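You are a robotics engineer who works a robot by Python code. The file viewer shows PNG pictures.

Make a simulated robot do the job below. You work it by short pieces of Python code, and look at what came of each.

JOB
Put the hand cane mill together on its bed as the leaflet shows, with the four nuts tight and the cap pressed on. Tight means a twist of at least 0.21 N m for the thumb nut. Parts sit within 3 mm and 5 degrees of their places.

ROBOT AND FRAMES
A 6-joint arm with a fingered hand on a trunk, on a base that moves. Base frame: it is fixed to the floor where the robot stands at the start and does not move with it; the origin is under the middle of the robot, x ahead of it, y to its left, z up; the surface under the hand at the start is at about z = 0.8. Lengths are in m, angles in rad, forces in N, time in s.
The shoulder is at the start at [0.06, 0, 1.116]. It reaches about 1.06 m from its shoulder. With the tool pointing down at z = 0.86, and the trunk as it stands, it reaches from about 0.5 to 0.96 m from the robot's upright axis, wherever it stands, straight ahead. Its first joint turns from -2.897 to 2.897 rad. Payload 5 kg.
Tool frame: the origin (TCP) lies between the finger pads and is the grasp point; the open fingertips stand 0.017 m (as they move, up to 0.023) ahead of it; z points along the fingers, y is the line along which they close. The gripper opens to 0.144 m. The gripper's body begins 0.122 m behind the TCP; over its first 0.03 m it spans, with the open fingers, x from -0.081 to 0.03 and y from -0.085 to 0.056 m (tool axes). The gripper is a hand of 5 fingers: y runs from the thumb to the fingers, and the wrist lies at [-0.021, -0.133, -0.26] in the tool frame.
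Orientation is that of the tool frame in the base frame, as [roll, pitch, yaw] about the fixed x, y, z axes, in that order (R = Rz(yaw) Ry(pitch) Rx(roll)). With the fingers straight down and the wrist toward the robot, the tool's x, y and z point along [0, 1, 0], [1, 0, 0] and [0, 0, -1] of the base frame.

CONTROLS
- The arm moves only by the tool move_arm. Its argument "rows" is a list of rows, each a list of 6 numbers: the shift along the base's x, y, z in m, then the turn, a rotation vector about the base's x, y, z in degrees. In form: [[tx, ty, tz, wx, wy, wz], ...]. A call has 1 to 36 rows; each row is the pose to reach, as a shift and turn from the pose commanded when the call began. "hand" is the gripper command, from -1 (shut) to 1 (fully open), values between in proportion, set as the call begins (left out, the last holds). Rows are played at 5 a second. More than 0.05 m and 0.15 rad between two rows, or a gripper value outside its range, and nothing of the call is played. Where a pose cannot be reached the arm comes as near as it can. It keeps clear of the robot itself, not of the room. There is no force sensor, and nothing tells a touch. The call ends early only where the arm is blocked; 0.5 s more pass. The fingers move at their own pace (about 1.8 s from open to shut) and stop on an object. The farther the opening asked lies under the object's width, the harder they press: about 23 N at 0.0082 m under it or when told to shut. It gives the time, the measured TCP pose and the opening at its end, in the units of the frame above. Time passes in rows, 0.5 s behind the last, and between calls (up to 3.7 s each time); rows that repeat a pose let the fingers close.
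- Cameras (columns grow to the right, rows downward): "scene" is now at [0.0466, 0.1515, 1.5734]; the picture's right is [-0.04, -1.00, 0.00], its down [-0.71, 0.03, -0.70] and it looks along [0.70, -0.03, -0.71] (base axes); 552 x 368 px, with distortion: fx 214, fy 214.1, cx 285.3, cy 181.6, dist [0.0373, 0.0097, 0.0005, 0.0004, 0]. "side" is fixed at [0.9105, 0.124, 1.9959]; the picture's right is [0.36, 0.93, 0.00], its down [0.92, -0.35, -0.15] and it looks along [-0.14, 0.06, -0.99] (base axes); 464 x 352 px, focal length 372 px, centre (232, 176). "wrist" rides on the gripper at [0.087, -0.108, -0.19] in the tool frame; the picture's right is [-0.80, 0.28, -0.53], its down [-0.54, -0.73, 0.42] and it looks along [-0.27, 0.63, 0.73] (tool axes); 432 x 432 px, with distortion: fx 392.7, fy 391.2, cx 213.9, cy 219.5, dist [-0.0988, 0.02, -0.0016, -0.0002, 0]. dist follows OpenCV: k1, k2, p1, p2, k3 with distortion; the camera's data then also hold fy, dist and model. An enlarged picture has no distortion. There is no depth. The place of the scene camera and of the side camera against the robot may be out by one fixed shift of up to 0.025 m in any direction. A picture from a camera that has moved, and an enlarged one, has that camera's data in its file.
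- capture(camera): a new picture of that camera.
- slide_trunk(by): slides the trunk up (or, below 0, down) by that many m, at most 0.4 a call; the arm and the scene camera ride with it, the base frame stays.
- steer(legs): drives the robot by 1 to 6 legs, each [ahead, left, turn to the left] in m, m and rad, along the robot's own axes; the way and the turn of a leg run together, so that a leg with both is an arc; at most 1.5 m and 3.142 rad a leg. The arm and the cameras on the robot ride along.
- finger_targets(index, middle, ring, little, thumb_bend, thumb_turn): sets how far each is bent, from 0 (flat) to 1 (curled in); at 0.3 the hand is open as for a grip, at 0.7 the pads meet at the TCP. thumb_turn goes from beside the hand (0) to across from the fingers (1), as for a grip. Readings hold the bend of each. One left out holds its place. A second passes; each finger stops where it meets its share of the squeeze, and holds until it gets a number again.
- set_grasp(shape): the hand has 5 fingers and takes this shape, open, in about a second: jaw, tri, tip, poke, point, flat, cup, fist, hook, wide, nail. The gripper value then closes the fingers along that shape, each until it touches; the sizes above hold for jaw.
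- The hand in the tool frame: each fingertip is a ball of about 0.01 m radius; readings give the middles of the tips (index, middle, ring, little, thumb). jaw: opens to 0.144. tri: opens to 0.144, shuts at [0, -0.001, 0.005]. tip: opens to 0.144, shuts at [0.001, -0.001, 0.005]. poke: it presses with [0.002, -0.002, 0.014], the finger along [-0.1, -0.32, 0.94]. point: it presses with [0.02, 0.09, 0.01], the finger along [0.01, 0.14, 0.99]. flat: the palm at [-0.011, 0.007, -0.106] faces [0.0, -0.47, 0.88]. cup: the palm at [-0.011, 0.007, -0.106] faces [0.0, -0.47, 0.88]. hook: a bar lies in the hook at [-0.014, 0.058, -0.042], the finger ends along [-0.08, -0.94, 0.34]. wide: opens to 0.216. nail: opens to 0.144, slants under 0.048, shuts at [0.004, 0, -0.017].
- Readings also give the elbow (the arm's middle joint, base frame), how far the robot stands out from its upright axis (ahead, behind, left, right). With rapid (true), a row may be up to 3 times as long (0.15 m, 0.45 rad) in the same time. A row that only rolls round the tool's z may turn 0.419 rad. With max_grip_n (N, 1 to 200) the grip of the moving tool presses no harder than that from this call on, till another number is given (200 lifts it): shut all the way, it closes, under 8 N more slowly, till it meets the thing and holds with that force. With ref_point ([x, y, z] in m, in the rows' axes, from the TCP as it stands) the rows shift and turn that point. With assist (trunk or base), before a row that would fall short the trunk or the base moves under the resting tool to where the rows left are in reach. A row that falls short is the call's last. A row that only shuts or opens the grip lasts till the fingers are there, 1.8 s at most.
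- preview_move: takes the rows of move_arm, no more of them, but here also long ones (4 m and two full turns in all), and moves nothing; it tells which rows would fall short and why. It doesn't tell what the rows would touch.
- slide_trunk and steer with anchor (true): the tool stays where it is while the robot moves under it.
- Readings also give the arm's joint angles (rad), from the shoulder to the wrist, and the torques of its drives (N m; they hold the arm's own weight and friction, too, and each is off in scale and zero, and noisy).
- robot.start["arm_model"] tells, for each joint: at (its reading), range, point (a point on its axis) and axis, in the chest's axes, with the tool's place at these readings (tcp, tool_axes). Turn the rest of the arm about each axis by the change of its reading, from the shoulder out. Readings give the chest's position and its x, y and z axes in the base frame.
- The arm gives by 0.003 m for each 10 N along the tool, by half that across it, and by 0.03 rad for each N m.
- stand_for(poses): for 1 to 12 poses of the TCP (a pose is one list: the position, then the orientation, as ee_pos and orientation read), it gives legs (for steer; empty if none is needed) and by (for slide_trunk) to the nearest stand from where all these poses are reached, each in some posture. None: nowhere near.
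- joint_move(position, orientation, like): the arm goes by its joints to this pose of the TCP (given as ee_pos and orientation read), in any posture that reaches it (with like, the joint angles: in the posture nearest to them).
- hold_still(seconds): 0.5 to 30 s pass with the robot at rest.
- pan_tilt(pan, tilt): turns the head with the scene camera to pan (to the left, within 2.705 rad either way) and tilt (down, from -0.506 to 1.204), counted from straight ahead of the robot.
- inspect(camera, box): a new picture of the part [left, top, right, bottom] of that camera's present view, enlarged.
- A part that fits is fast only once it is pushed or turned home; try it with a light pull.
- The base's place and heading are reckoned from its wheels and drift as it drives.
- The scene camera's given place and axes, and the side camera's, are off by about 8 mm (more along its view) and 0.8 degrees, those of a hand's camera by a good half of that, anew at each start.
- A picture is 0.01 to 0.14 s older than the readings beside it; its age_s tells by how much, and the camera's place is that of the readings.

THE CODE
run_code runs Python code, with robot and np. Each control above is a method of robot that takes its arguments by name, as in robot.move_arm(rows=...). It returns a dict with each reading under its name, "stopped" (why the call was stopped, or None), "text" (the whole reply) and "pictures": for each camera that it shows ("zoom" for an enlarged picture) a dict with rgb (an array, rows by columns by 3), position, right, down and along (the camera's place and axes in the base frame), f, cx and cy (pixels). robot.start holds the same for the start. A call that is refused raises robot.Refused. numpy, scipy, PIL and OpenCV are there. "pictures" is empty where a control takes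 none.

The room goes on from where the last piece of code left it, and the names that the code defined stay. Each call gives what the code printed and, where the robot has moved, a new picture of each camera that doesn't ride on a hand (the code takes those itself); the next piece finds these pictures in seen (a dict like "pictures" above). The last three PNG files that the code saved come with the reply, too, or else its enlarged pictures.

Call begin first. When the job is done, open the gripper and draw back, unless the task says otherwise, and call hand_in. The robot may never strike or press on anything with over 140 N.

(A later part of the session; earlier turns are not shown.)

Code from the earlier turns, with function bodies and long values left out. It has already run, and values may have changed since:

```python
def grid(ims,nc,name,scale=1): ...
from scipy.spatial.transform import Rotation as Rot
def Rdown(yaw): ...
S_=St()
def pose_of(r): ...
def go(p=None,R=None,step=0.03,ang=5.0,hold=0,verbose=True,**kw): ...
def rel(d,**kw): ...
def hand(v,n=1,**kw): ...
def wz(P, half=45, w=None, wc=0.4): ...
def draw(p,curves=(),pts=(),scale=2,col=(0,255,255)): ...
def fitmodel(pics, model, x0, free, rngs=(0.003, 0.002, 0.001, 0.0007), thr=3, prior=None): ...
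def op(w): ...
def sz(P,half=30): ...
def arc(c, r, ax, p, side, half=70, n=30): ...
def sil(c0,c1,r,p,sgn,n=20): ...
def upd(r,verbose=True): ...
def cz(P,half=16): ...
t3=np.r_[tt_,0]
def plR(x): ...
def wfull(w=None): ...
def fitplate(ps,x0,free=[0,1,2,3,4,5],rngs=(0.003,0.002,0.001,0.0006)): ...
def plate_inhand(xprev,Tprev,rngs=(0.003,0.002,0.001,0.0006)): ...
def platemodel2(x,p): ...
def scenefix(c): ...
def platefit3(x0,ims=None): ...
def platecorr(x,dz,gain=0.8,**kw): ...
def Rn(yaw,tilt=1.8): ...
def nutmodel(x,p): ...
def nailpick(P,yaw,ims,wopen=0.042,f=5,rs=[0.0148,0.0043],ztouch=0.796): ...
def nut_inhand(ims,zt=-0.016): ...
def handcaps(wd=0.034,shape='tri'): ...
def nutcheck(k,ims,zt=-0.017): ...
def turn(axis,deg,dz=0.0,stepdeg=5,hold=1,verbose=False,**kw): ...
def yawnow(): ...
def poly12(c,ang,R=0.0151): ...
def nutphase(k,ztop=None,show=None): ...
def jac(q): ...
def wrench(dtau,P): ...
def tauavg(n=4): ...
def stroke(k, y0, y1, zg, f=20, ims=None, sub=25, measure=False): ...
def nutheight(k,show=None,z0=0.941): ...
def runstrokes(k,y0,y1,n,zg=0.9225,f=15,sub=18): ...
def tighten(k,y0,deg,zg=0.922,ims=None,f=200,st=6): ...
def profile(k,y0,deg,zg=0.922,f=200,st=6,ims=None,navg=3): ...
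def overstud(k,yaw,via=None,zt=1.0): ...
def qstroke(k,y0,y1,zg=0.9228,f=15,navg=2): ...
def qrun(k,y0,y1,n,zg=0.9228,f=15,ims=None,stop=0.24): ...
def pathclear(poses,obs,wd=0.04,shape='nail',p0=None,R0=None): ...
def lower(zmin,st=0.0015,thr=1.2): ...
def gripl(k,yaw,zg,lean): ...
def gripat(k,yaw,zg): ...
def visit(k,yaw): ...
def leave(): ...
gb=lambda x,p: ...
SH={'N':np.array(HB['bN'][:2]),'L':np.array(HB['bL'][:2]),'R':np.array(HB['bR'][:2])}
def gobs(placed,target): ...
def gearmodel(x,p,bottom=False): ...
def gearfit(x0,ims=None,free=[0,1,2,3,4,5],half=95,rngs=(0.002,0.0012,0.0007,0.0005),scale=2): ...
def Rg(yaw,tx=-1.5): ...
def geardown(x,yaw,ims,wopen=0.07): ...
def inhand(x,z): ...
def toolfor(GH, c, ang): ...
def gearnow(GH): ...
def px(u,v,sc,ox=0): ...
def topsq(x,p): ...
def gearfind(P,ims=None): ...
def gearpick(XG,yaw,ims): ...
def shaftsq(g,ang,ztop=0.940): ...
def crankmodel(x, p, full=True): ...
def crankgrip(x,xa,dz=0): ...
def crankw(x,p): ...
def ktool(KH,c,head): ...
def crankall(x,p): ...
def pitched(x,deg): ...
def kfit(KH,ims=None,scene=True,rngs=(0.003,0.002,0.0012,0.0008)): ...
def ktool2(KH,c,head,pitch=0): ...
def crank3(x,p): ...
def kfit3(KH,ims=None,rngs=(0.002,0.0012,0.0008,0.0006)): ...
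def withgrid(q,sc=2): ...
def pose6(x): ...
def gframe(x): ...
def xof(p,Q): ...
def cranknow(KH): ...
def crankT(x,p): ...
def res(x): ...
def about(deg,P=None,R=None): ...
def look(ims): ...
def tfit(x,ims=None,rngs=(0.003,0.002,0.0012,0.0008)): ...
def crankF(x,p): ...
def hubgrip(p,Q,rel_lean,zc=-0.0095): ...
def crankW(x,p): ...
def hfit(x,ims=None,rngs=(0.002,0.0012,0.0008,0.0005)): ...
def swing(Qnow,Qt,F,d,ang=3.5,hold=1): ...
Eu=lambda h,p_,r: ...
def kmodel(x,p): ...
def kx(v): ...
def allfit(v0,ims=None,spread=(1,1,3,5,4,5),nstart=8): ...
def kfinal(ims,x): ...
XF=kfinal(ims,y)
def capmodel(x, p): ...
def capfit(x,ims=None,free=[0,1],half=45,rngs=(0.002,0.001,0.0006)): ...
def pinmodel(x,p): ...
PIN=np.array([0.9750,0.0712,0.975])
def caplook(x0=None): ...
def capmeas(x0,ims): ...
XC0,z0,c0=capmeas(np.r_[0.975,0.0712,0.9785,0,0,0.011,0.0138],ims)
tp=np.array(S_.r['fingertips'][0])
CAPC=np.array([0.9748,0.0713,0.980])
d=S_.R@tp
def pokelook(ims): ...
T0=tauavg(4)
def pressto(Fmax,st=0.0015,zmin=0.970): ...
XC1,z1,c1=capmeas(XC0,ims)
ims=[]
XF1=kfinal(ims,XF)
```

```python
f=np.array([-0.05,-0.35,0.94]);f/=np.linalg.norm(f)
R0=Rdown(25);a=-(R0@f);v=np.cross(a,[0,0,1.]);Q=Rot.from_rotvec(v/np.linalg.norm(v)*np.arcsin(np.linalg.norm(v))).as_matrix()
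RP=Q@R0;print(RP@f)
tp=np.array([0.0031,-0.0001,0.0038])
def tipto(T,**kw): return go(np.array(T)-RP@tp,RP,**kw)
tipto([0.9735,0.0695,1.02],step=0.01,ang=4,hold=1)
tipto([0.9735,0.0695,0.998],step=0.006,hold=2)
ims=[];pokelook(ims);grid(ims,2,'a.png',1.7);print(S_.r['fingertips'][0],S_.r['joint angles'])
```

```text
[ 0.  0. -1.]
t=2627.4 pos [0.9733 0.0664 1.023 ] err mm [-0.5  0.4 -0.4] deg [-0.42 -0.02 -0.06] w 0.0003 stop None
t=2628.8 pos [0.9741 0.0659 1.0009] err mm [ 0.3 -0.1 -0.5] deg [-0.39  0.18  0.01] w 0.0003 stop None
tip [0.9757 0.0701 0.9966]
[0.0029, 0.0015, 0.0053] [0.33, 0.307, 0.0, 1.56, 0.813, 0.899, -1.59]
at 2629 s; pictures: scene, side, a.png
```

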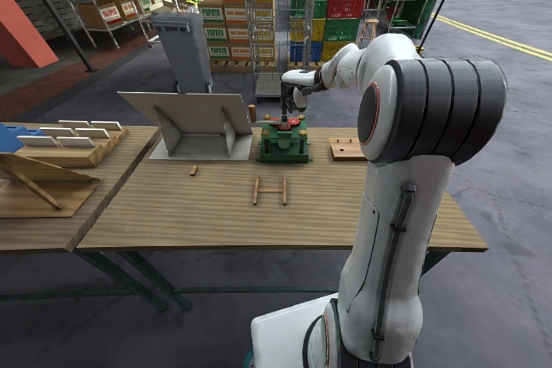

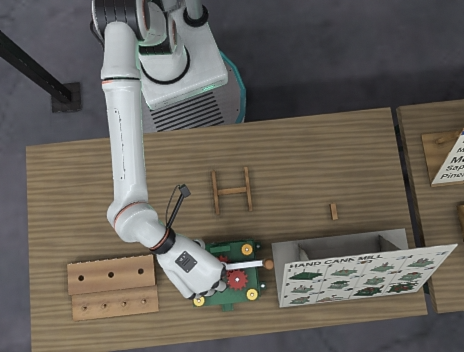

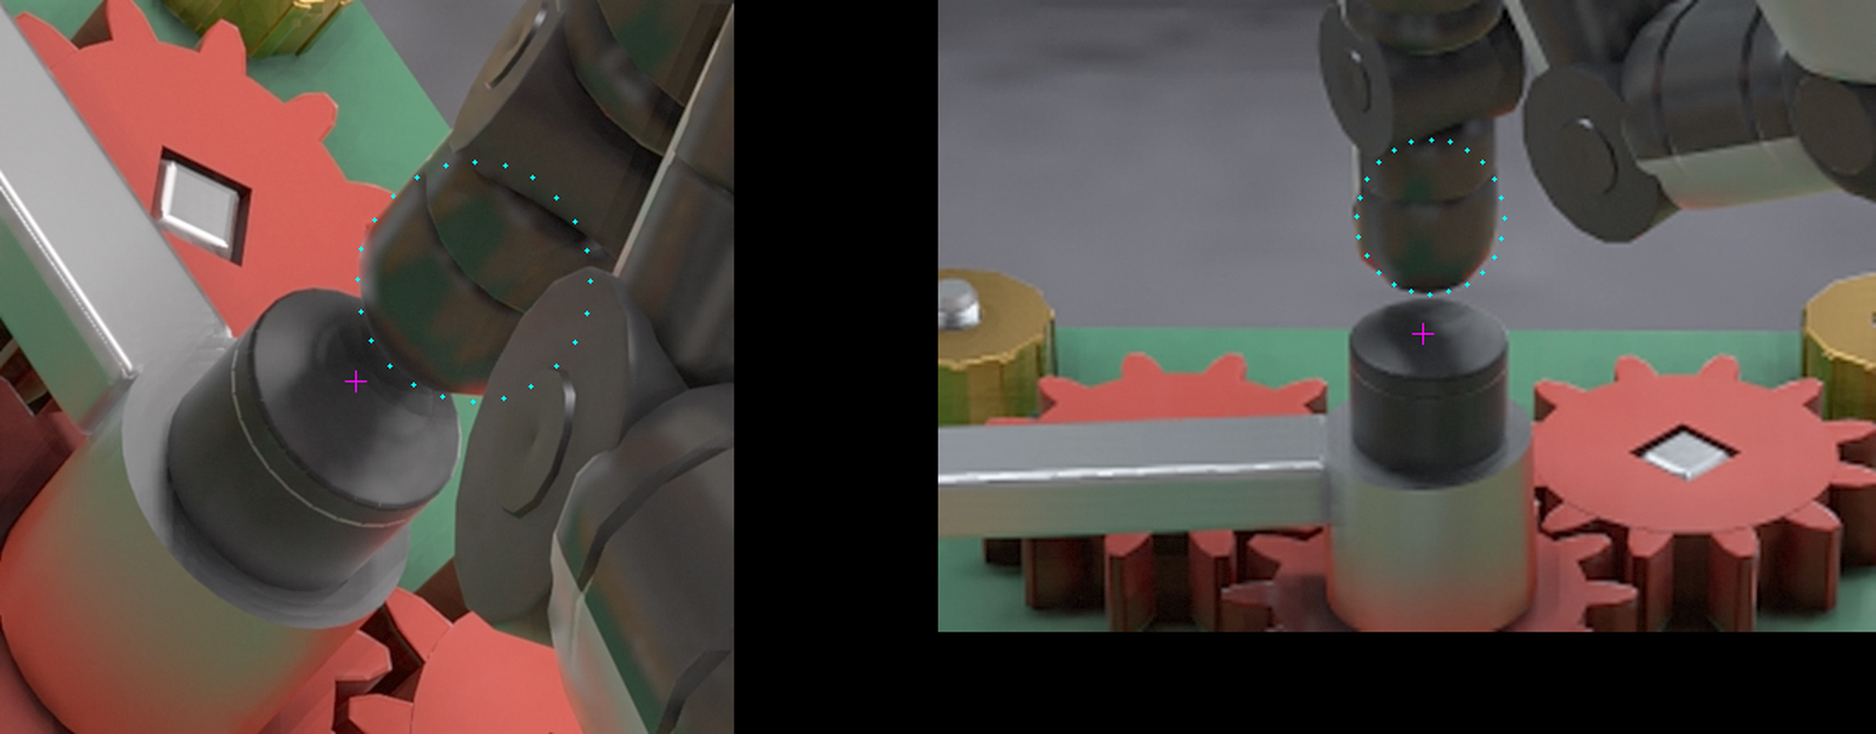

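```python
rel([-0.0014,0.0003,-0.002],hold=1)
T0=tauavg(4)
_upd_keep=upd
pressto(18)
ims=[];pokelook(ims);grid(ims,2,'a.png',1.7)
```

```text
t=2629.4 pos [0.9726 0.0668 0.9994] err mm [ 0.2  0.5 -0. ] deg [-0.45  0.03 -0.05] w 0.0003 stop None
cmd 0.9979 z 0.9983 tip [0.9757 0.0724 0.994 ] [0.0029, 0.0015, 0.0053] F [ 0.9  0.3 -0.1] None
cmd 0.9964 z 0.9966 tip [0.9747 0.0713 0.9923] [0.0029, 0.0015, 0.0053] F [-1.1 -0.1  0.7] None
cmd 0.9949 z 0.9966 tip [0.9758 0.0706 0.9923] [0.0029, 0.0015, 0.0053] F [-1.4 -0.  -0.7] None
cmd 0.9934 z 0.9944 tip [0.9743 0.071  0.9901] [0.0029, 0.0015, 0.0053] F [-1.2  0.4 -2.8] None
cmd 0.9919 z 0.9939 tip [0.9755 0.0714 0.9903] [0.0028, 0.0027, 0.005] F [-0.8  0.6 -4.4] None
cmd 0.9904 z 0.9942 tip [0.9737 0.0709 0.9903] [0.0032, -0.0002, 0.0042] F [-1.8 -0.5 -7.4] None
WARN off [1.3 0.8 5.2] [-0.3 -0.3 -0.1] [0.332, 0.305, 0.0, 1.583, 0.848, 0.885, -1.621]
cmd 0.9889 z 0.9941 tip [0.9746 0.0708 0.9916] [0.0028, 0.0013, 0.0033] F [ -2.1  -0.6 -10.5] None
WARN off [ 3.4 -0.7  7.7] [-0.4 -0.5 -0.4] [0.33, 0.307, 0.0, 1.581, 0.852, 0.878, -1.623]
cmd 0.9874 z 0.9951 tip [0.9734 0.0703 0.9911] [0.0051, -0.0017, 0.0039] F [ -8.8   2.2 -12.9] None
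WARN off [3.1 2.5 8.8] [-0.1 -0.6 -0.1] [0.33, 0.307, 0.0, 1.583, 0.859, 0.878, -1.627]
cmd 0.9859 z 0.9947 tip [0.9739 0.0711 0.9905] [0.0026, -0.002, 0.0039] F [ -9.3  -2.2 -15.3] None
WARN off [ 2.7  2.4 10.2] [-0.1 -0.8 -0.1] [0.33, 0.307, 0.0, 1.585, 0.864, 0.88, -1.632]
cmd 0.9844 z 0.9946 tip [0.9739 0.0724 0.9899] [0.0037, -0.0013, 0.0047] F [ -8.4  -2.9 -18.2] None
tip [0.9739 0.0724 0.9899]
at 2638 s; pictures: scene, side, a.png
```

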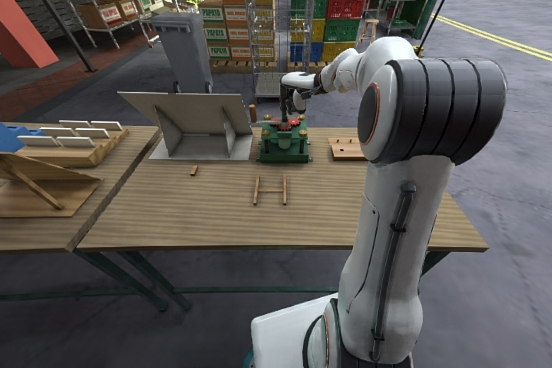

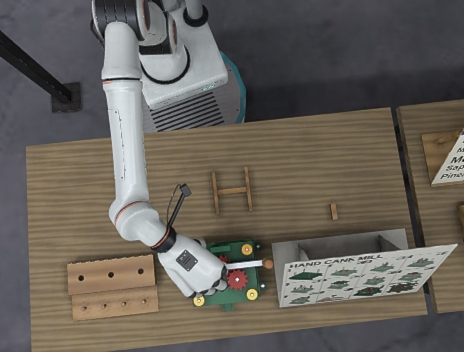

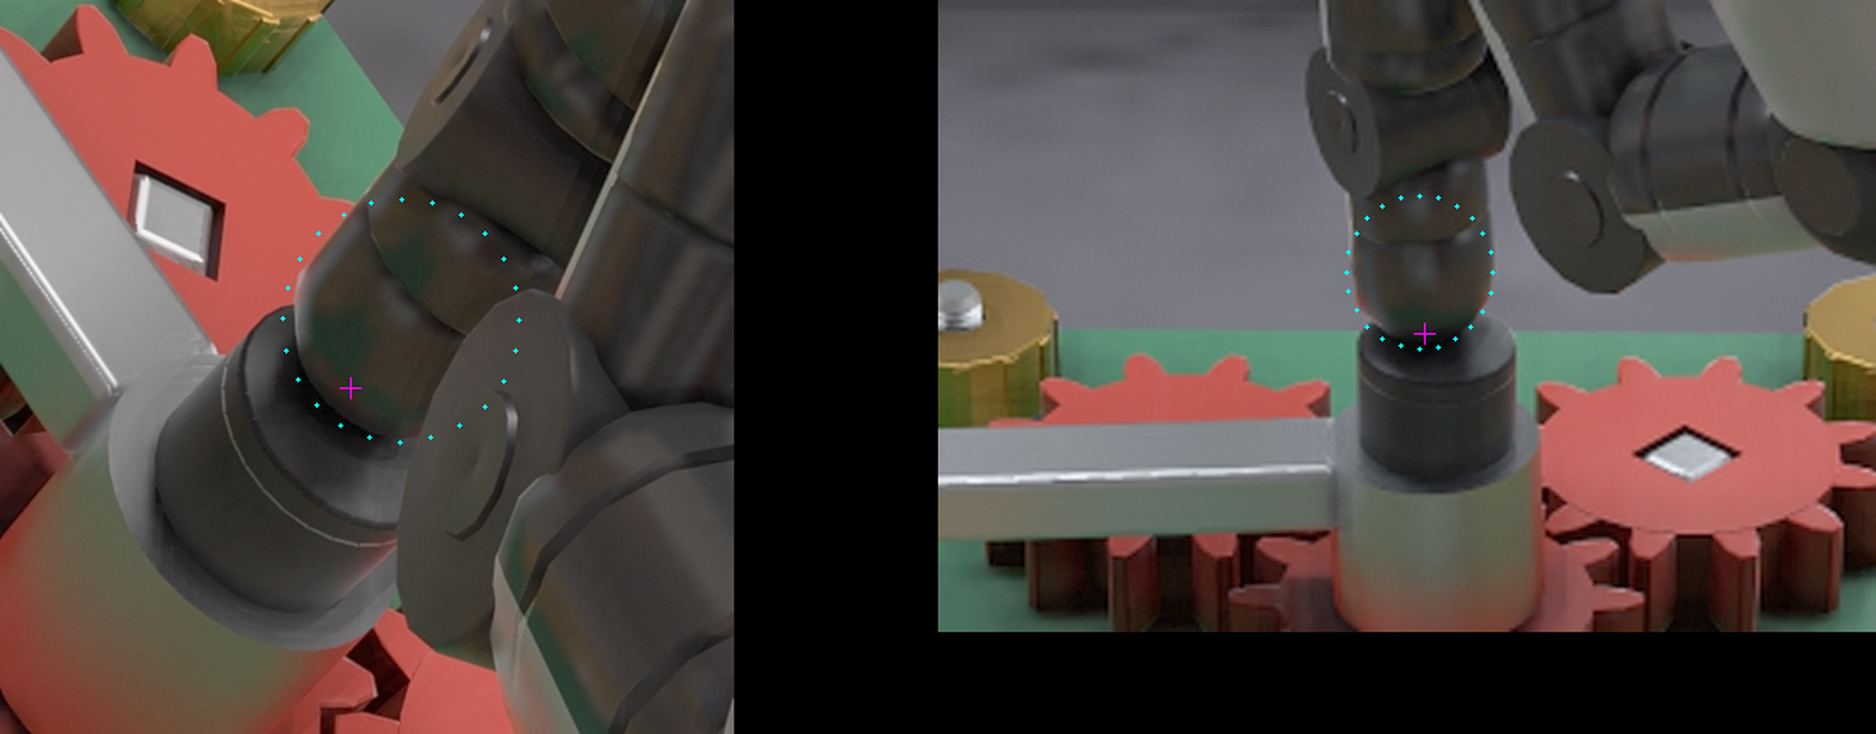

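```python
rel([0.0015,0.0004,-0.001],hold=1,verbose=False)
pressto(27,st=0.0015,zmin=0.975)
upd(robot.hold_still(seconds=1.0),False)
ims=[];zp,cp=pokelook(ims);grid(ims,2,'b.png',1.7)
go(S_.p+[0,0,0.022],step=0.003,hold=1)
go([0.9859,0.057,1.0268],Rdown(25),step=0.01,ang=4,hold=2)
ims=[]
XC2,z2,c2=capmeas(XC1,ims)
grid(ims,2,'a.png',1.5)
ims=[];XF2=kfinal(ims,XF1)
```

```text
WARN off [ 1.1  1.8 11.9] [ 0.  -0.6 -0.1] [0.328, 0.311, 0.0, 1.58, 0.86, 0.88, -1.628]
WARN off [ 1.1  1.7 13.3] [ 0.1 -0.8  0. ] [0.33, 0.311, 0.0, 1.581, 0.866, 0.878, -1.632]
cmd 0.9819 z 0.9952 tip [0.9728 0.0715 0.9923] [0.0036, -0.0017, 0.0026] F [ -6.   -3.  -22.1] None
WARN off [ 1.   1.7 14.8] [ 0.2 -0.9  0. ] [0.33, 0.311, 0.0, 1.583, 0.867, 0.878, -1.635]
cmd 0.9804 z 0.9952 tip [0.9727 0.0715 0.9923] [0.0036, -0.0017, 0.0026] F [ -6.9  -3.4 -23.4] None
WARN off [ 1.   1.7 16.2] [-0.  -0.9 -0.1] [0.33, 0.311, 0.0, 1.585, 0.873, 0.878, -1.639]
cmd 0.9789 z 0.9951 tip [0.9727 0.0715 0.9922] [0.0036, -0.0017, 0.0026] F [ -6.8  -3.2 -27.2] None
WARN off [ 0.9  1.7 16.2] [-0.  -0.9 -0.1] [0.33, 0.311, 0.0, 1.585, 0.873, 0.876, -1.641]
tip [0.9726 0.0715 0.9922]
t=2643.2 pos [0.9756 0.067  1.0007] err mm [ 1.7  0.3 -0.2] deg [-0.37  0.13 -0.05] w 0.0003 stop None
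t=2644.9 pos [0.9866 0.0573 1.0271] err mm [0.7 0.3 0.3] deg [ 0.04 -0.08 -0.12] w 0.0003 stop None
cap [0.974  0.0705 0.9791] [-0.7  3. ] 0.085 132 bottom [0.9742 0.0698 0.9654]
hub top [0.975  0.0707 0.9645] foot [0.9753 0.0694 0.9412] [75.5  3.1 -1.4] 0.16663510771805398 261
at 2645 s; pictures: scene, side, b.png, a.png
```

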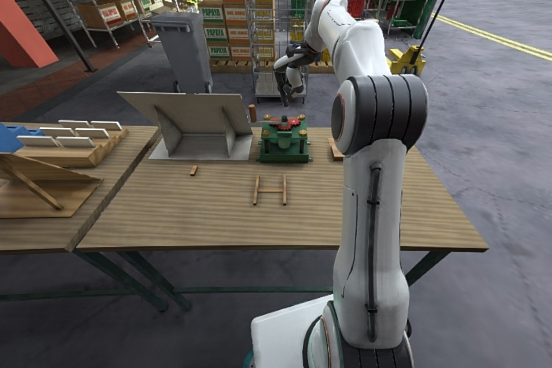

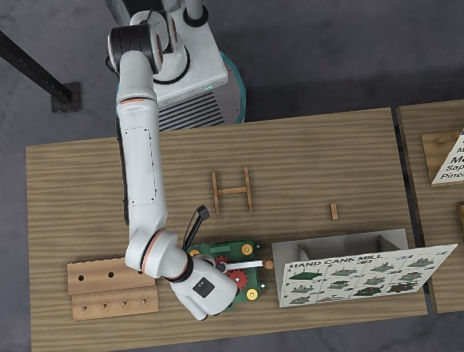

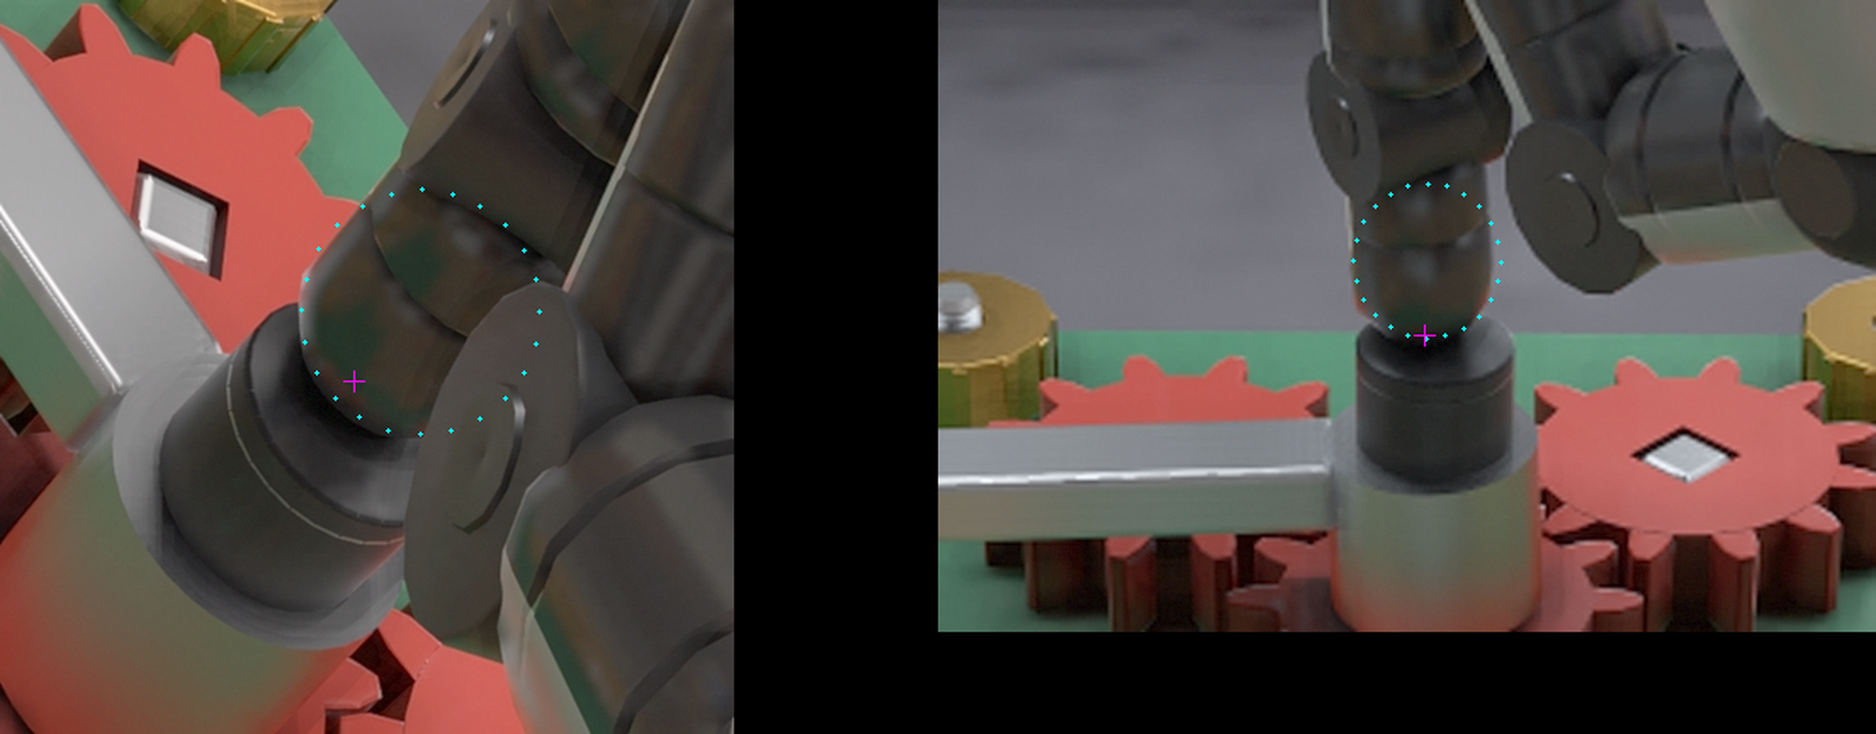

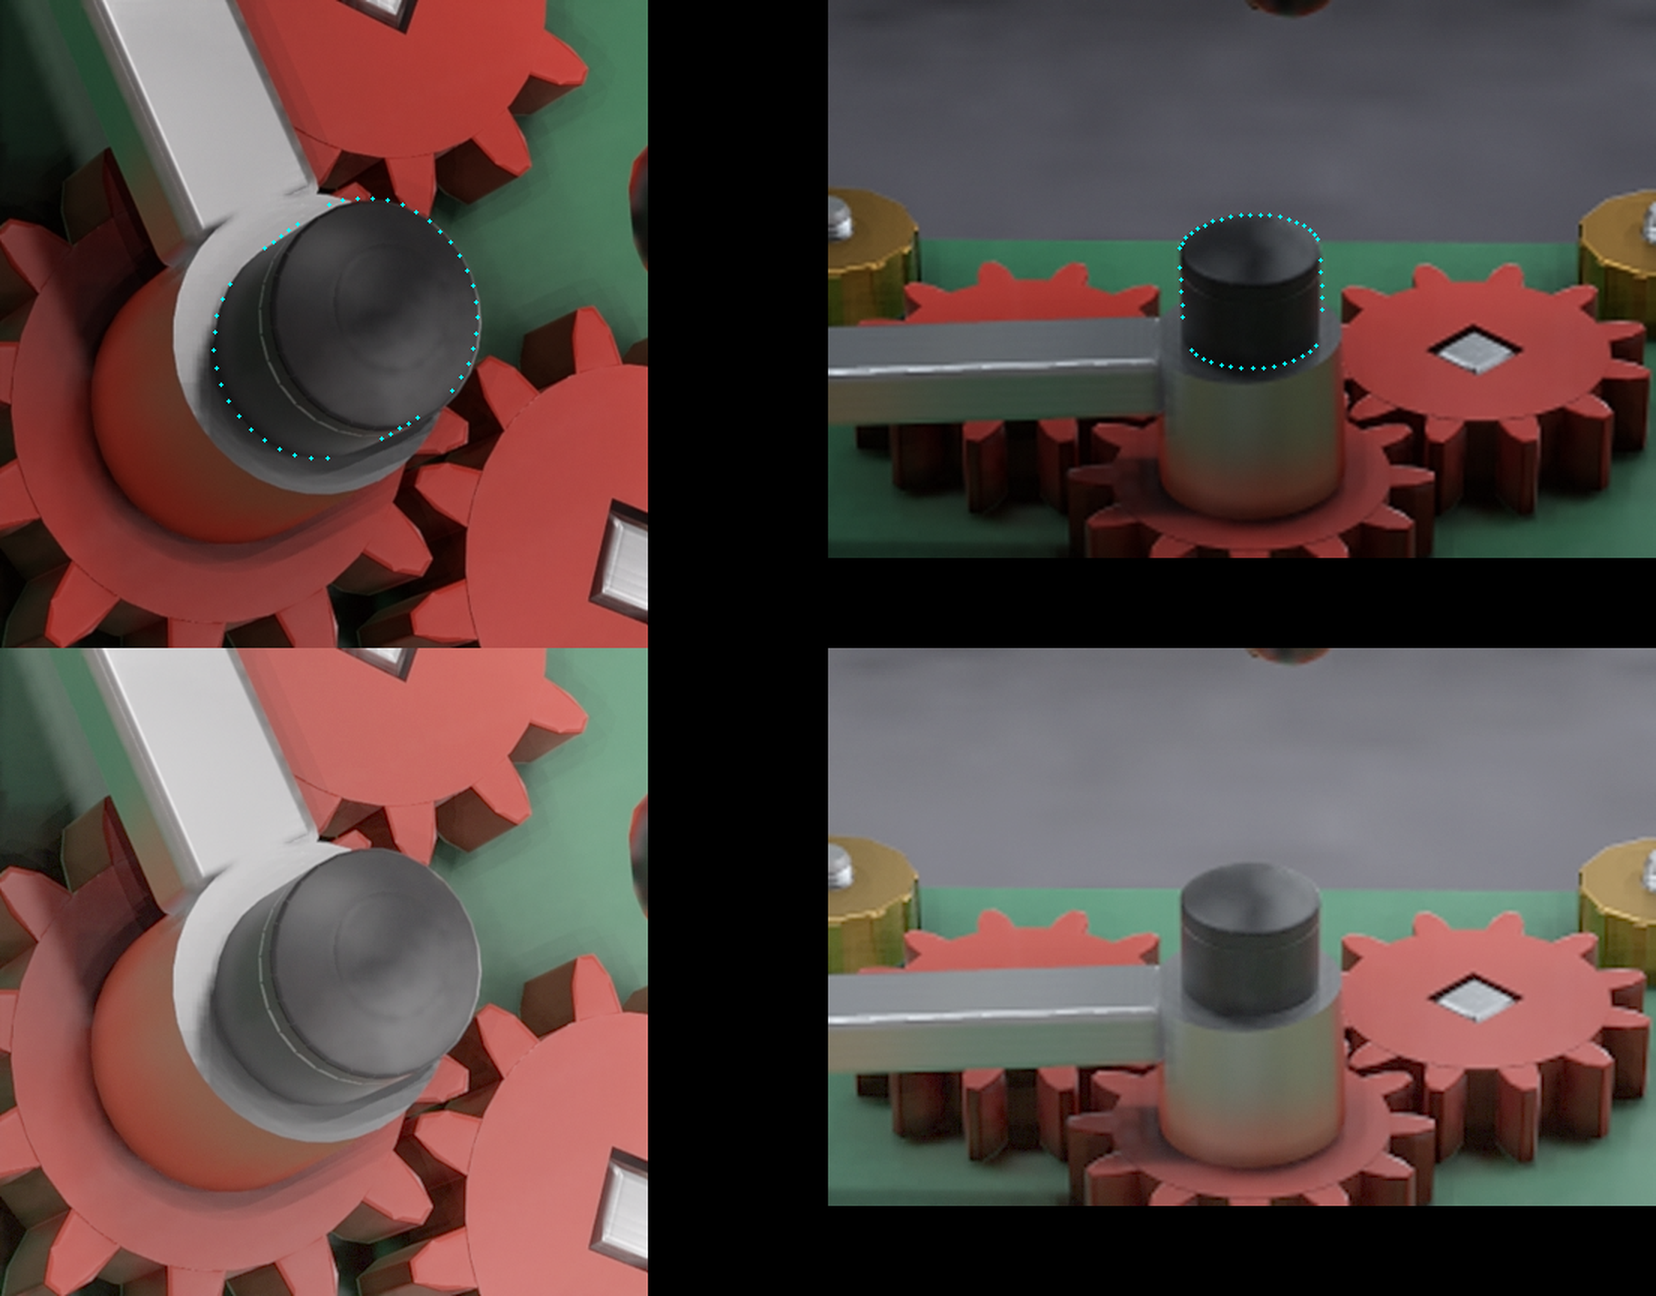

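```python
go([0.9755,0.0685,1.05],Rdown(25),step=0.015,hold=1)
upd(robot.set_grasp(shape='nail'))
hand(op(0.038),n=8)
print(S_.r['fingertips'])
go([0.9755,0.0680,0.985],step=0.01,hold=1)
go([0.9755,0.0680,0.9625],step=0.005,hold=2)
ims=[]
c=cz(PIN+[0,0,-0.002],8);z=wz(np.array([0.9745,0.0708,0.974]),50)
g=lambda im:(255*(np.asarray(im)/255.)**0.7).astype(np.uint8)
grid([g(z['rgb']),g(c['rgb'])],2,'a.png',1.7)
p,R=pose_of(S_.r);print([np.round(p+R@np.array(S_.r['fingertips'][i]),4) for i in (0,4)])
```

```text
t=2646.0 pos [0.9761 0.0693 1.0498] err mm [ 0.6  0.8 -0.2] deg [ 0.04 -0.08 -0.12] w 0.0003 stop None
t=2646.9 pos [0.9761 0.0692 1.0498] err mm [ 0.6  0.7 -0.2] deg [ 0.04 -0.08 -0.12] w 0.1316 stop None
t=2650.4 pos [0.9761 0.0692 1.0499] err mm [ 0.6  0.7 -0.1] deg [ 0.04 -0.08 -0.12] w 0.0388 stop None
[[0.0021, 0.03, -0.0157], [-0.0117, -0.0046, -0.0674], [-0.0359, -0.0102, -0.0776], [-0.0528, -0.0119, -0.089], [0.0015, -0.0312, -0.0185]]
t=2652.2 pos [0.976  0.0687 0.9848] err mm [ 0.5  0.7 -0.2] deg [ 0.04 -0.08 -0.12] w 0.0388 stop None
t=2653.8 pos [0.9768 0.068  0.9623] err mm [ 1.3  0.  -0.2] deg [ 0.04 -0.08 -0.12] w 0.0388 stop None
[array([1.0031, 0.0825, 0.978 ]), array([0.9478, 0.0562, 0.9808])]
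at 2654 s; pictures: scene, side, a.png
```

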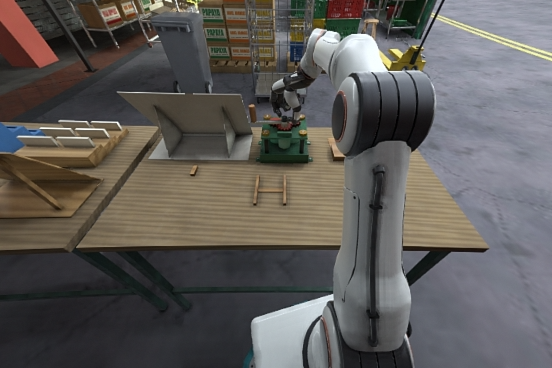

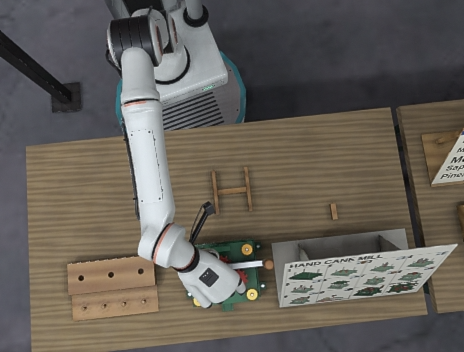

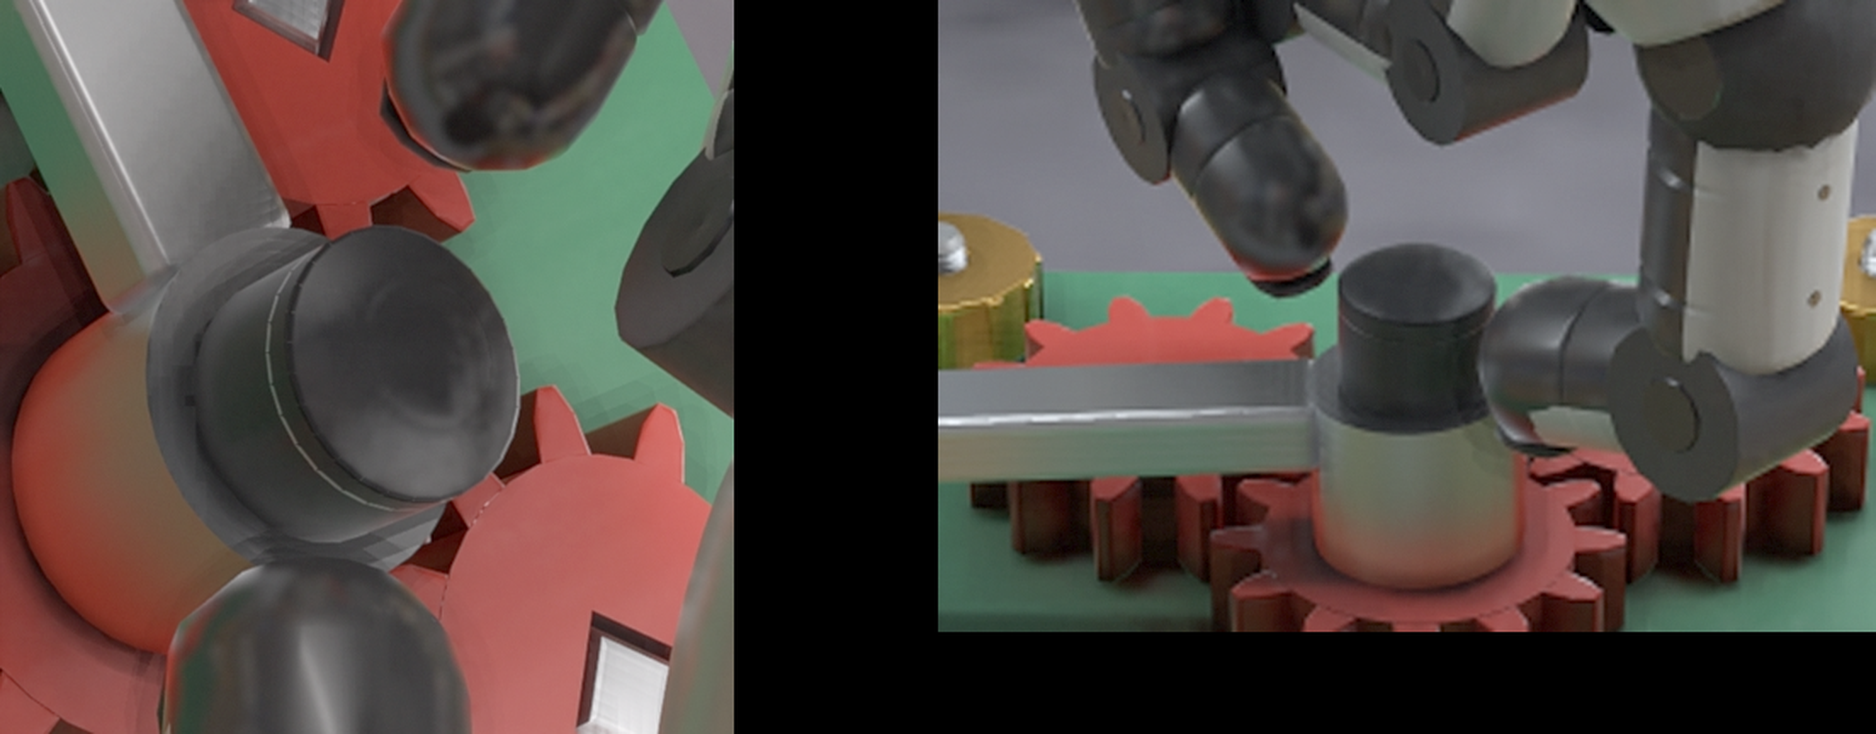

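```python
rel([-0.0008,0.0,-0.0015],hold=1)
hand(-1,n=10,max_grip_n=4)
upd(robot.hold_still(seconds=1.0))
T0=tauavg(3)
pics=[cz(PIN+[0,0,-0.002],7)['rgb']]
print(S_.r['width'],S_.r['fingertips'][0],S_.r['fingertips'][4])
for k in range(5):
    rel([0,0,0.001],hold=1,verbose=False)
    p,R=pose_of(S_.r)
    W=wrench(np.array(S_.r['joint torques'])-T0,p)
    print(round(S_.p[2],4),round(p[2],4),S_.r['width'],np.round(W[:3],1))
    if k in (2,4): pics.append(cz(PIN+[0,0,-0.002],7)['rgb'])
grid([g(i) for i in pics],3,'a.png',1.15)
```

```text
t=2654.3 pos [0.9762 0.068  0.9616] err mm [1.5 0.  0.6] deg [ 0.09 -0.19 -0.12] w 0.0388 stop None
t=2657.5 pos [0.9763 0.0682 0.9614] err mm [1.6 0.2 0.4] deg [ 0.04 -0.08 -0.12] w 0.0159 stop None
t=2658.5 pos [0.9762 0.0682 0.9614] err mm [1.5 0.2 0.4] deg [ 0.04 -0.08 -0.12] w 0.0159 stop None
0.0159 [0.0034, 0.0163, -0.0155] [0.0026, -0.0213, -0.0177]
0.962 0.9618 0.0158 [ 0.2 -0.4  0.7]
0.963 0.9621 0.0158 [0.6 0.3 2.2]
0.964 0.9621 0.0153 [0.9 0.7 3.3]
0.965 0.9642 0.015 [0.4 0.5 4.6]
0.966 0.9656 0.0154 [-0.7  0.4  2.3]
at 2663 s; pictures: scene, side, a.png
```

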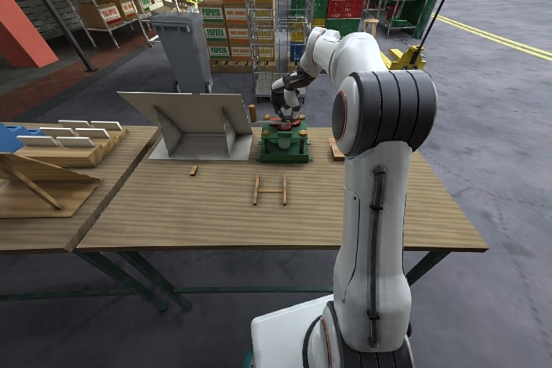

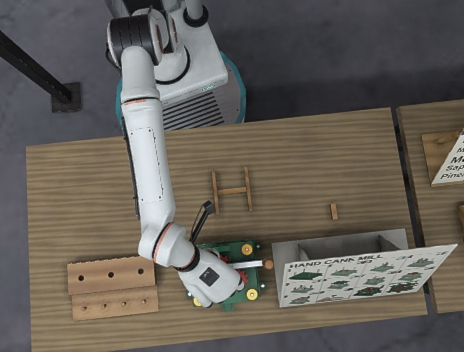

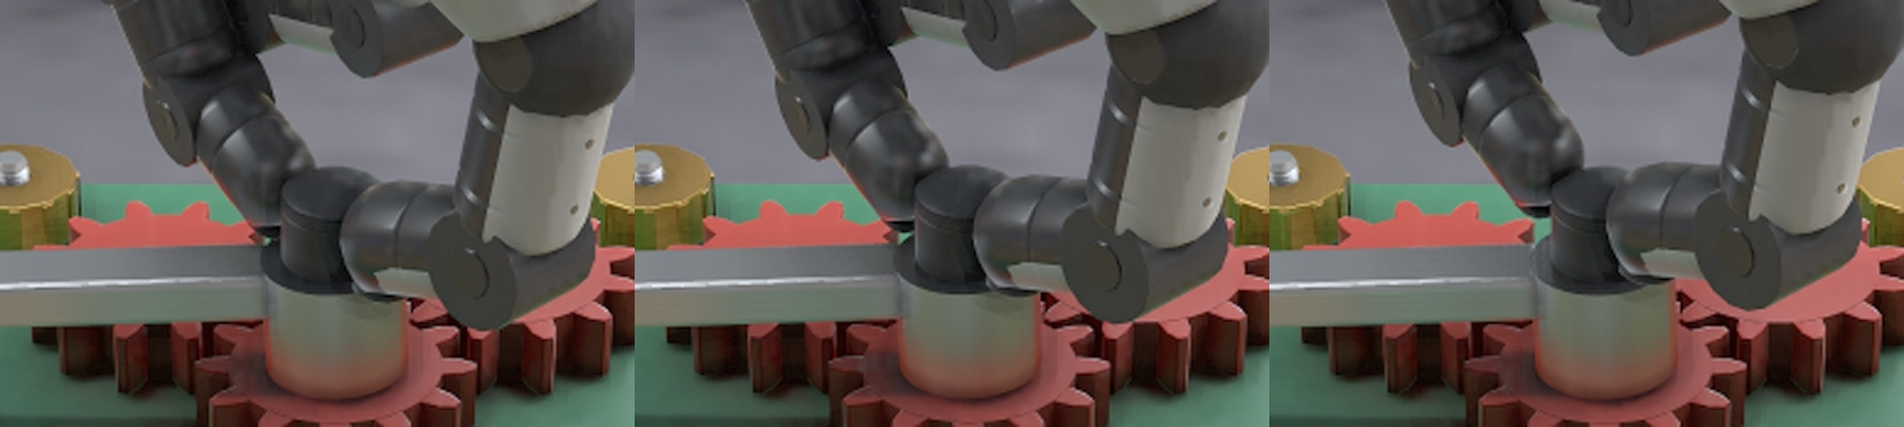

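```python
hand(op(0.038),n=5,max_grip_n=200)
go(S_.p+[0,0,0.04],step=0.008,hold=1)
go([0.9859,0.057,1.0268],Rdown(25),step=0.01,hold=2)
ims=[];XC3,z3,c3=capmeas(XC2,ims)
go([0.96,0.04,1.07],step=0.02)
go([0.80,0.0,1.07],Rdown(10),step=0.025,hold=2)
ims=[];XF3=kfinal(ims,XF2)
M=np.r_[(SH['N']+SH['L']+SH['R'])/3,0.90]
s=sz(M+[0,0.01,0.03],48);c=cz(M+[0,0.02,0.0],34)
grid([s['rgb'],c['rgb']],2,'a.png',1.9)
grid([c2['rgb'],c3['rgb']],2,'b.png',1.5)
```

```text
t=2664.7 pos [0.9757 0.0692 0.9655] err mm [ 1.   1.2 -0.5] deg [ 0.04 -0.08 -0.12] w 0.0381 stop None
t=2666.1 pos [0.9758 0.0684 1.006 ] err mm [1.1 0.4 0. ] deg [-0.02 -0.23 -0.12] w 0.0381 stop None
t=2667.2 pos [0.987  0.0586 1.0271] err mm [1.1 1.6 0.3] deg [ 0.04 -0.08 -0.12] w 0.0381 stop None
cap [0.9735 0.0707 0.9794] [-0.1  0.7] 0.085 150 bottom [0.9735 0.0705 0.9656]
t=2668.3 pos [0.9605 0.0412 1.0699] err mm [ 0.5  1.2 -0.1] deg [-0.04 -0.31 -0.06] w 0.0381 stop None
t=2670.2 pos [0.8007 0.0013 1.0715] err mm [0.7 1.3 1.5] deg [-0.18  0.    0.21] w 0.0381 stop None
hub top [0.9748 0.0706 0.9634] foot [0.9778 0.069  0.9404] [75.7  2.1 -8.2] 0.1087605052048723 280
at 2670 s; pictures: scene, side, b.png
```

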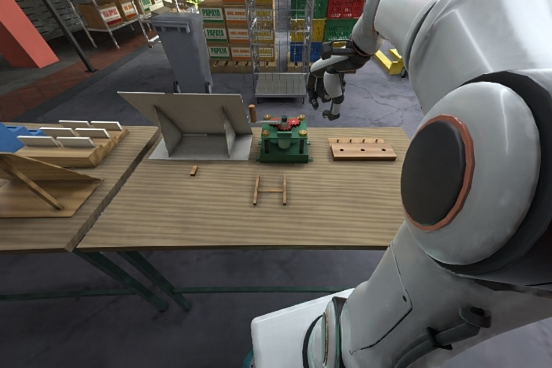

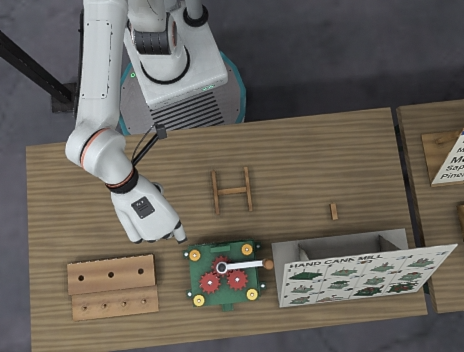

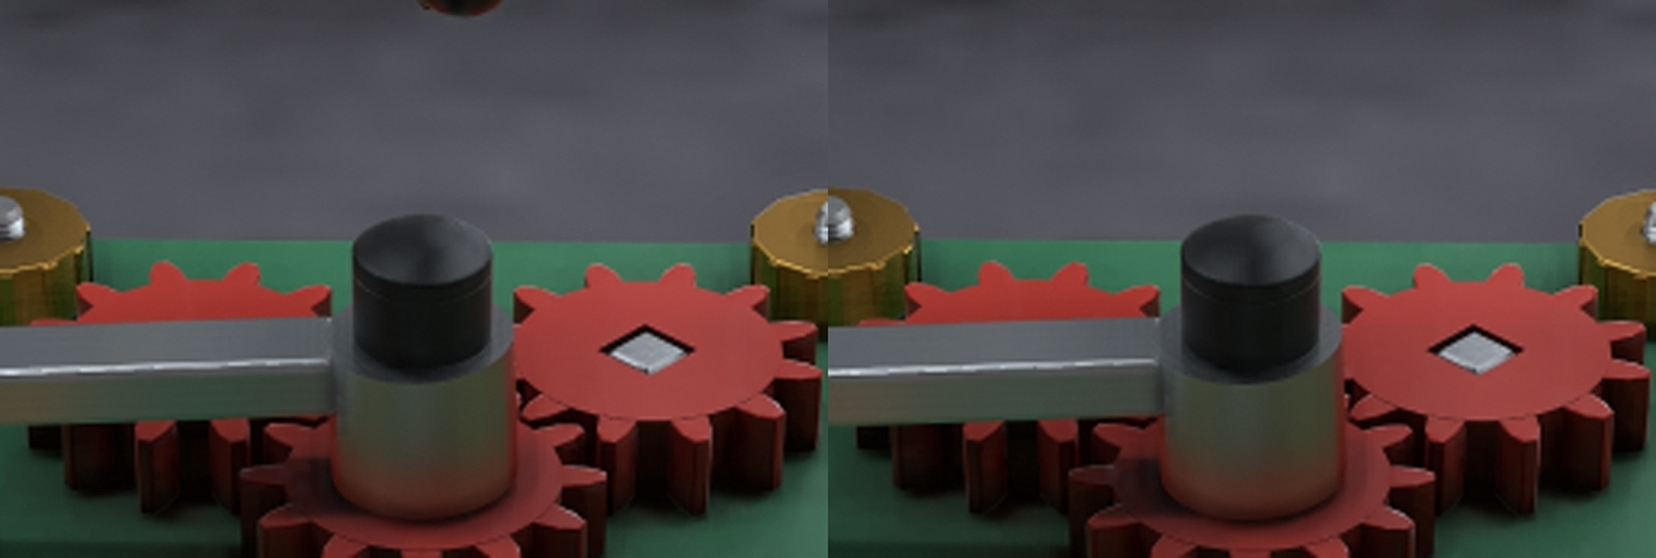

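```python
grid([s['rgb'],c['rgb']],2,'a.png',1.7)
ims=[];XF3=kfinal(ims,XF1)
print(np.round(XF1,4))
grid(ims,2,'b.png',0.9)
```

```text
hub top [0.9748 0.0706 0.9635] foot [0.9779 0.069  0.9404] [75.7  2.1 -8.2] 0.10483002668686801 280
[ 0.9752  0.071   0.964  -0.0147  0.054   1.3229  0.015   0.0059  0.0233  0.0076  0.001   0.1175  0.0118  0.063   0.0087]
at 2670 s; pictures: a.png, b.png
```

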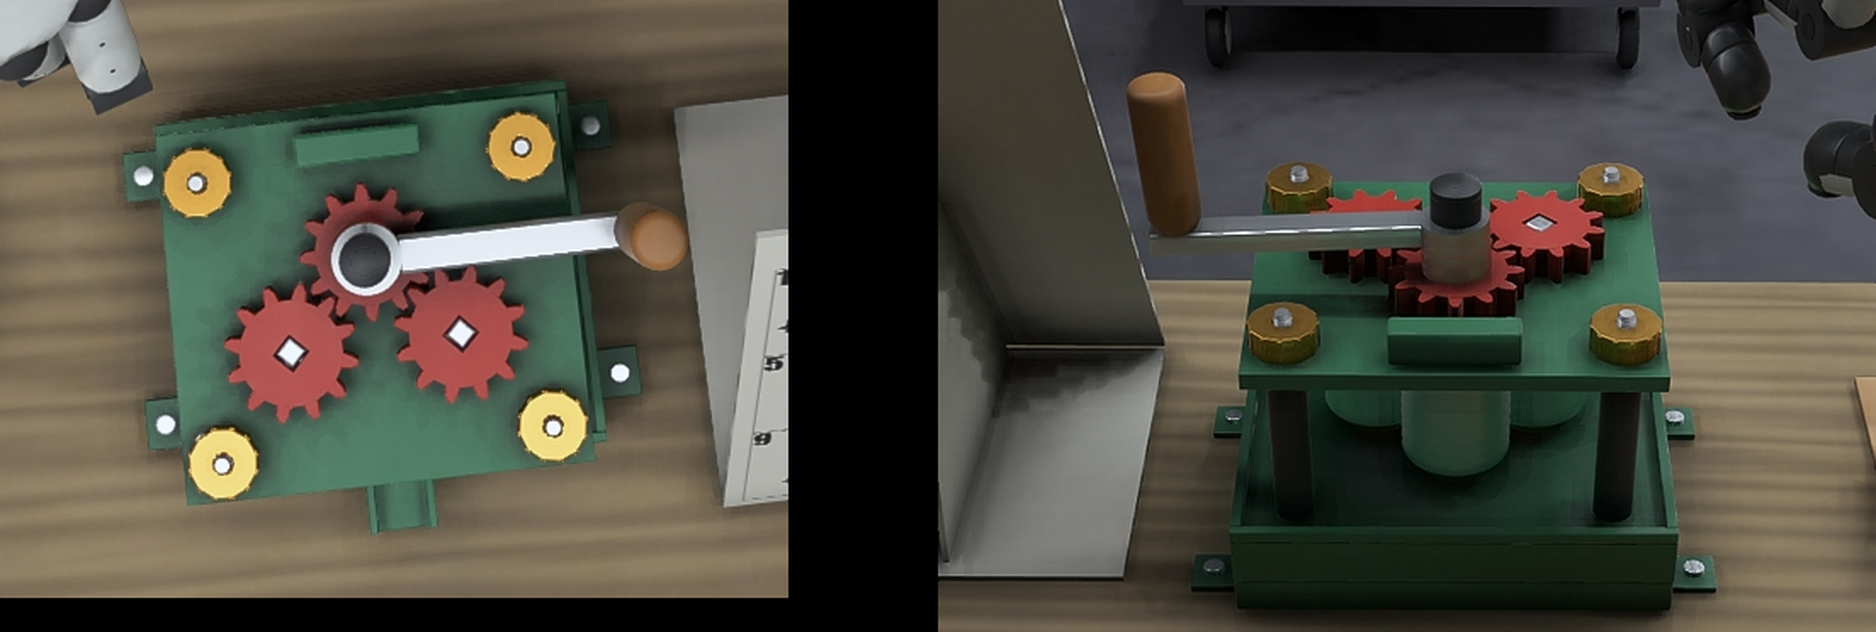

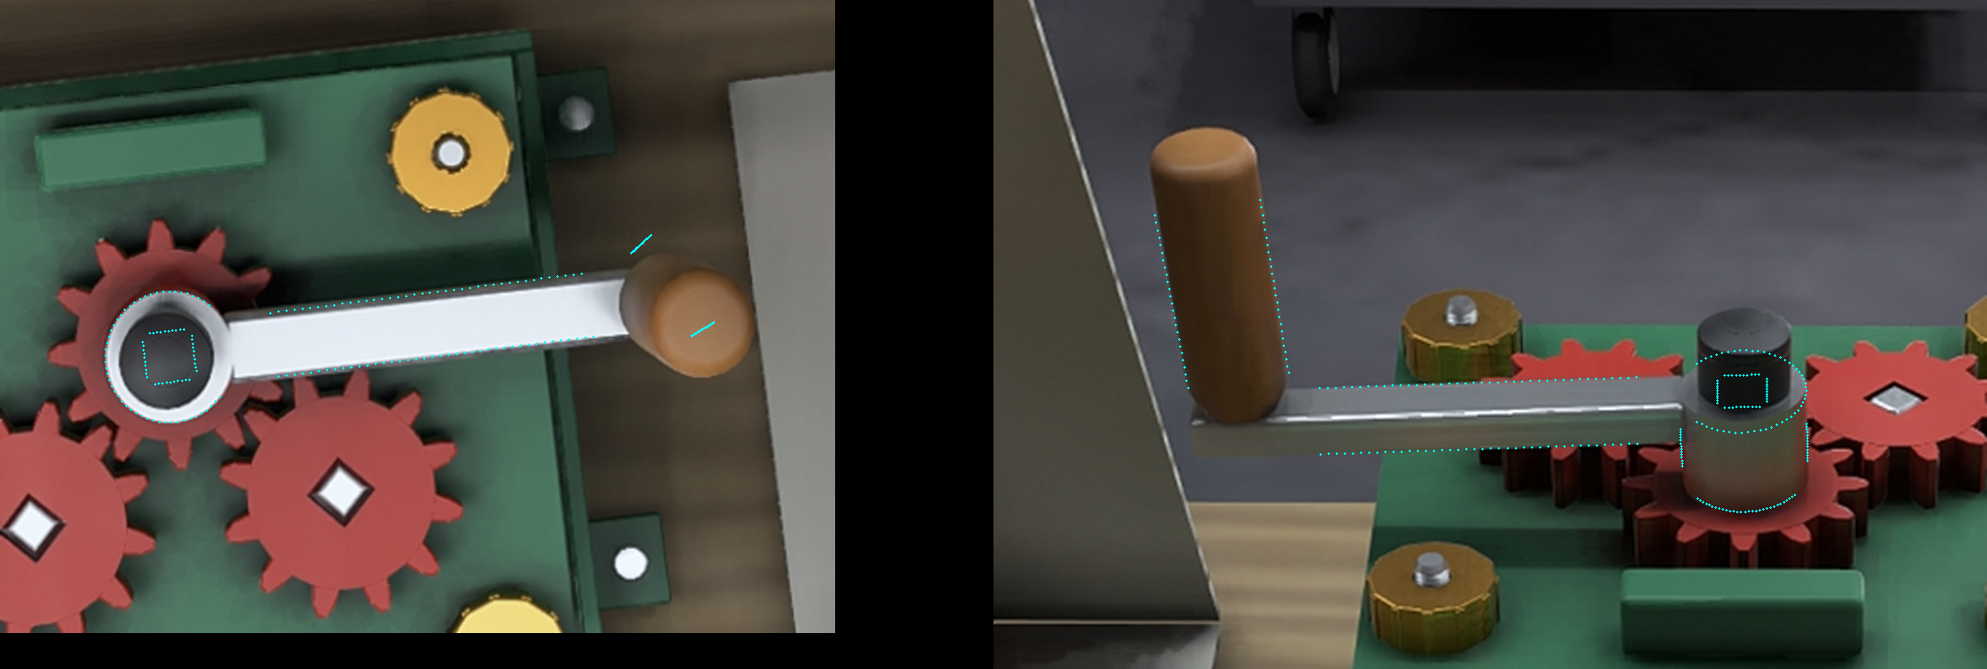

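```python
def crankG(x,p):
    Q=gframe(x);c=x[:3];L=lambda P:(np.array(P)@Q.T+c);a=Q[:,2];out=[];kind=p['kind']
    out.append((L(np.linspace([0.025,x[9],-x[14]+0.0005],[0.1,x[9],-x[14]+0.0005],40)),False))
    out.append((L(np.linspace([0.025,-x[9],-x[10]],[0.1,-x[9],-x[10]],40)),False))
    if kind=='side':
        aa=np.radians(np.linspace(45,315,50));out.append((L(np.c_[x[6]*np.cos(aa),x[6]*np.sin(aa),0*aa]),False))
        out.append((arc(L([x[11],0,x[13]-0.003]),x[12],a,p,-1,80,50),False))
    else:
        for sg in (1,-1): out.append((sil(L([x[11],0,0.008]),L([x[11],0,0.055]),x[12],p,sg,25),False))
        for sg in (1,-1): out.append((sil(L([0,0,-0.010]),L([0,0,-0.021]),x[6],p,sg,14),False))
        out.append((arc(c-a*x[8],x[6],a,p,1,50),False))
    return out
s_=sz(np.r_[SH['N']+t3[:2]*0.06,0.96],28);c=cz(np.r_[SH['N']+t3[:2]*0.055,0.975],20);s_['kind']='side';c['kind']='scene'
y,e,n=fitmodel([s_,c],crankG,XF1,[0,1,2,3,4,5],rngs=(0.0015,0.001,0.0008));Q=gframe(y)
print('hub top',np.round(y[:3],4),'foot',np.round(y[:3]-Q[:,2]*y[8],4),np.round(Rot.from_matrix(Q).as_euler('ZYX',degrees=True),1),'tilt',np.degrees(np.arccos(Q[2,2])),e,n,SH)
grid([draw(q,[C for C,_ in crankG(y,q)]) for q in (s_,c)],2,'a.png',0.9)
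lf=sz(np.array([0.99,0.42,0.97]),72)
grid([lf['rgb']],1,'b.png',3)
```

```text
hub top [0.9749 0.0708 0.9639] foot [0.9749 0.0696 0.9406] [75.4  2.9 -0.7] tilt 2.9529557424234736 0.10860549569835815 256 {'N': array([0.9743, 0.0707]), 'L': array([1.0203, 0.0975]), 'R': array([1.001 , 0.0248])}
at 2670 s; pictures: a.png, b.png
```

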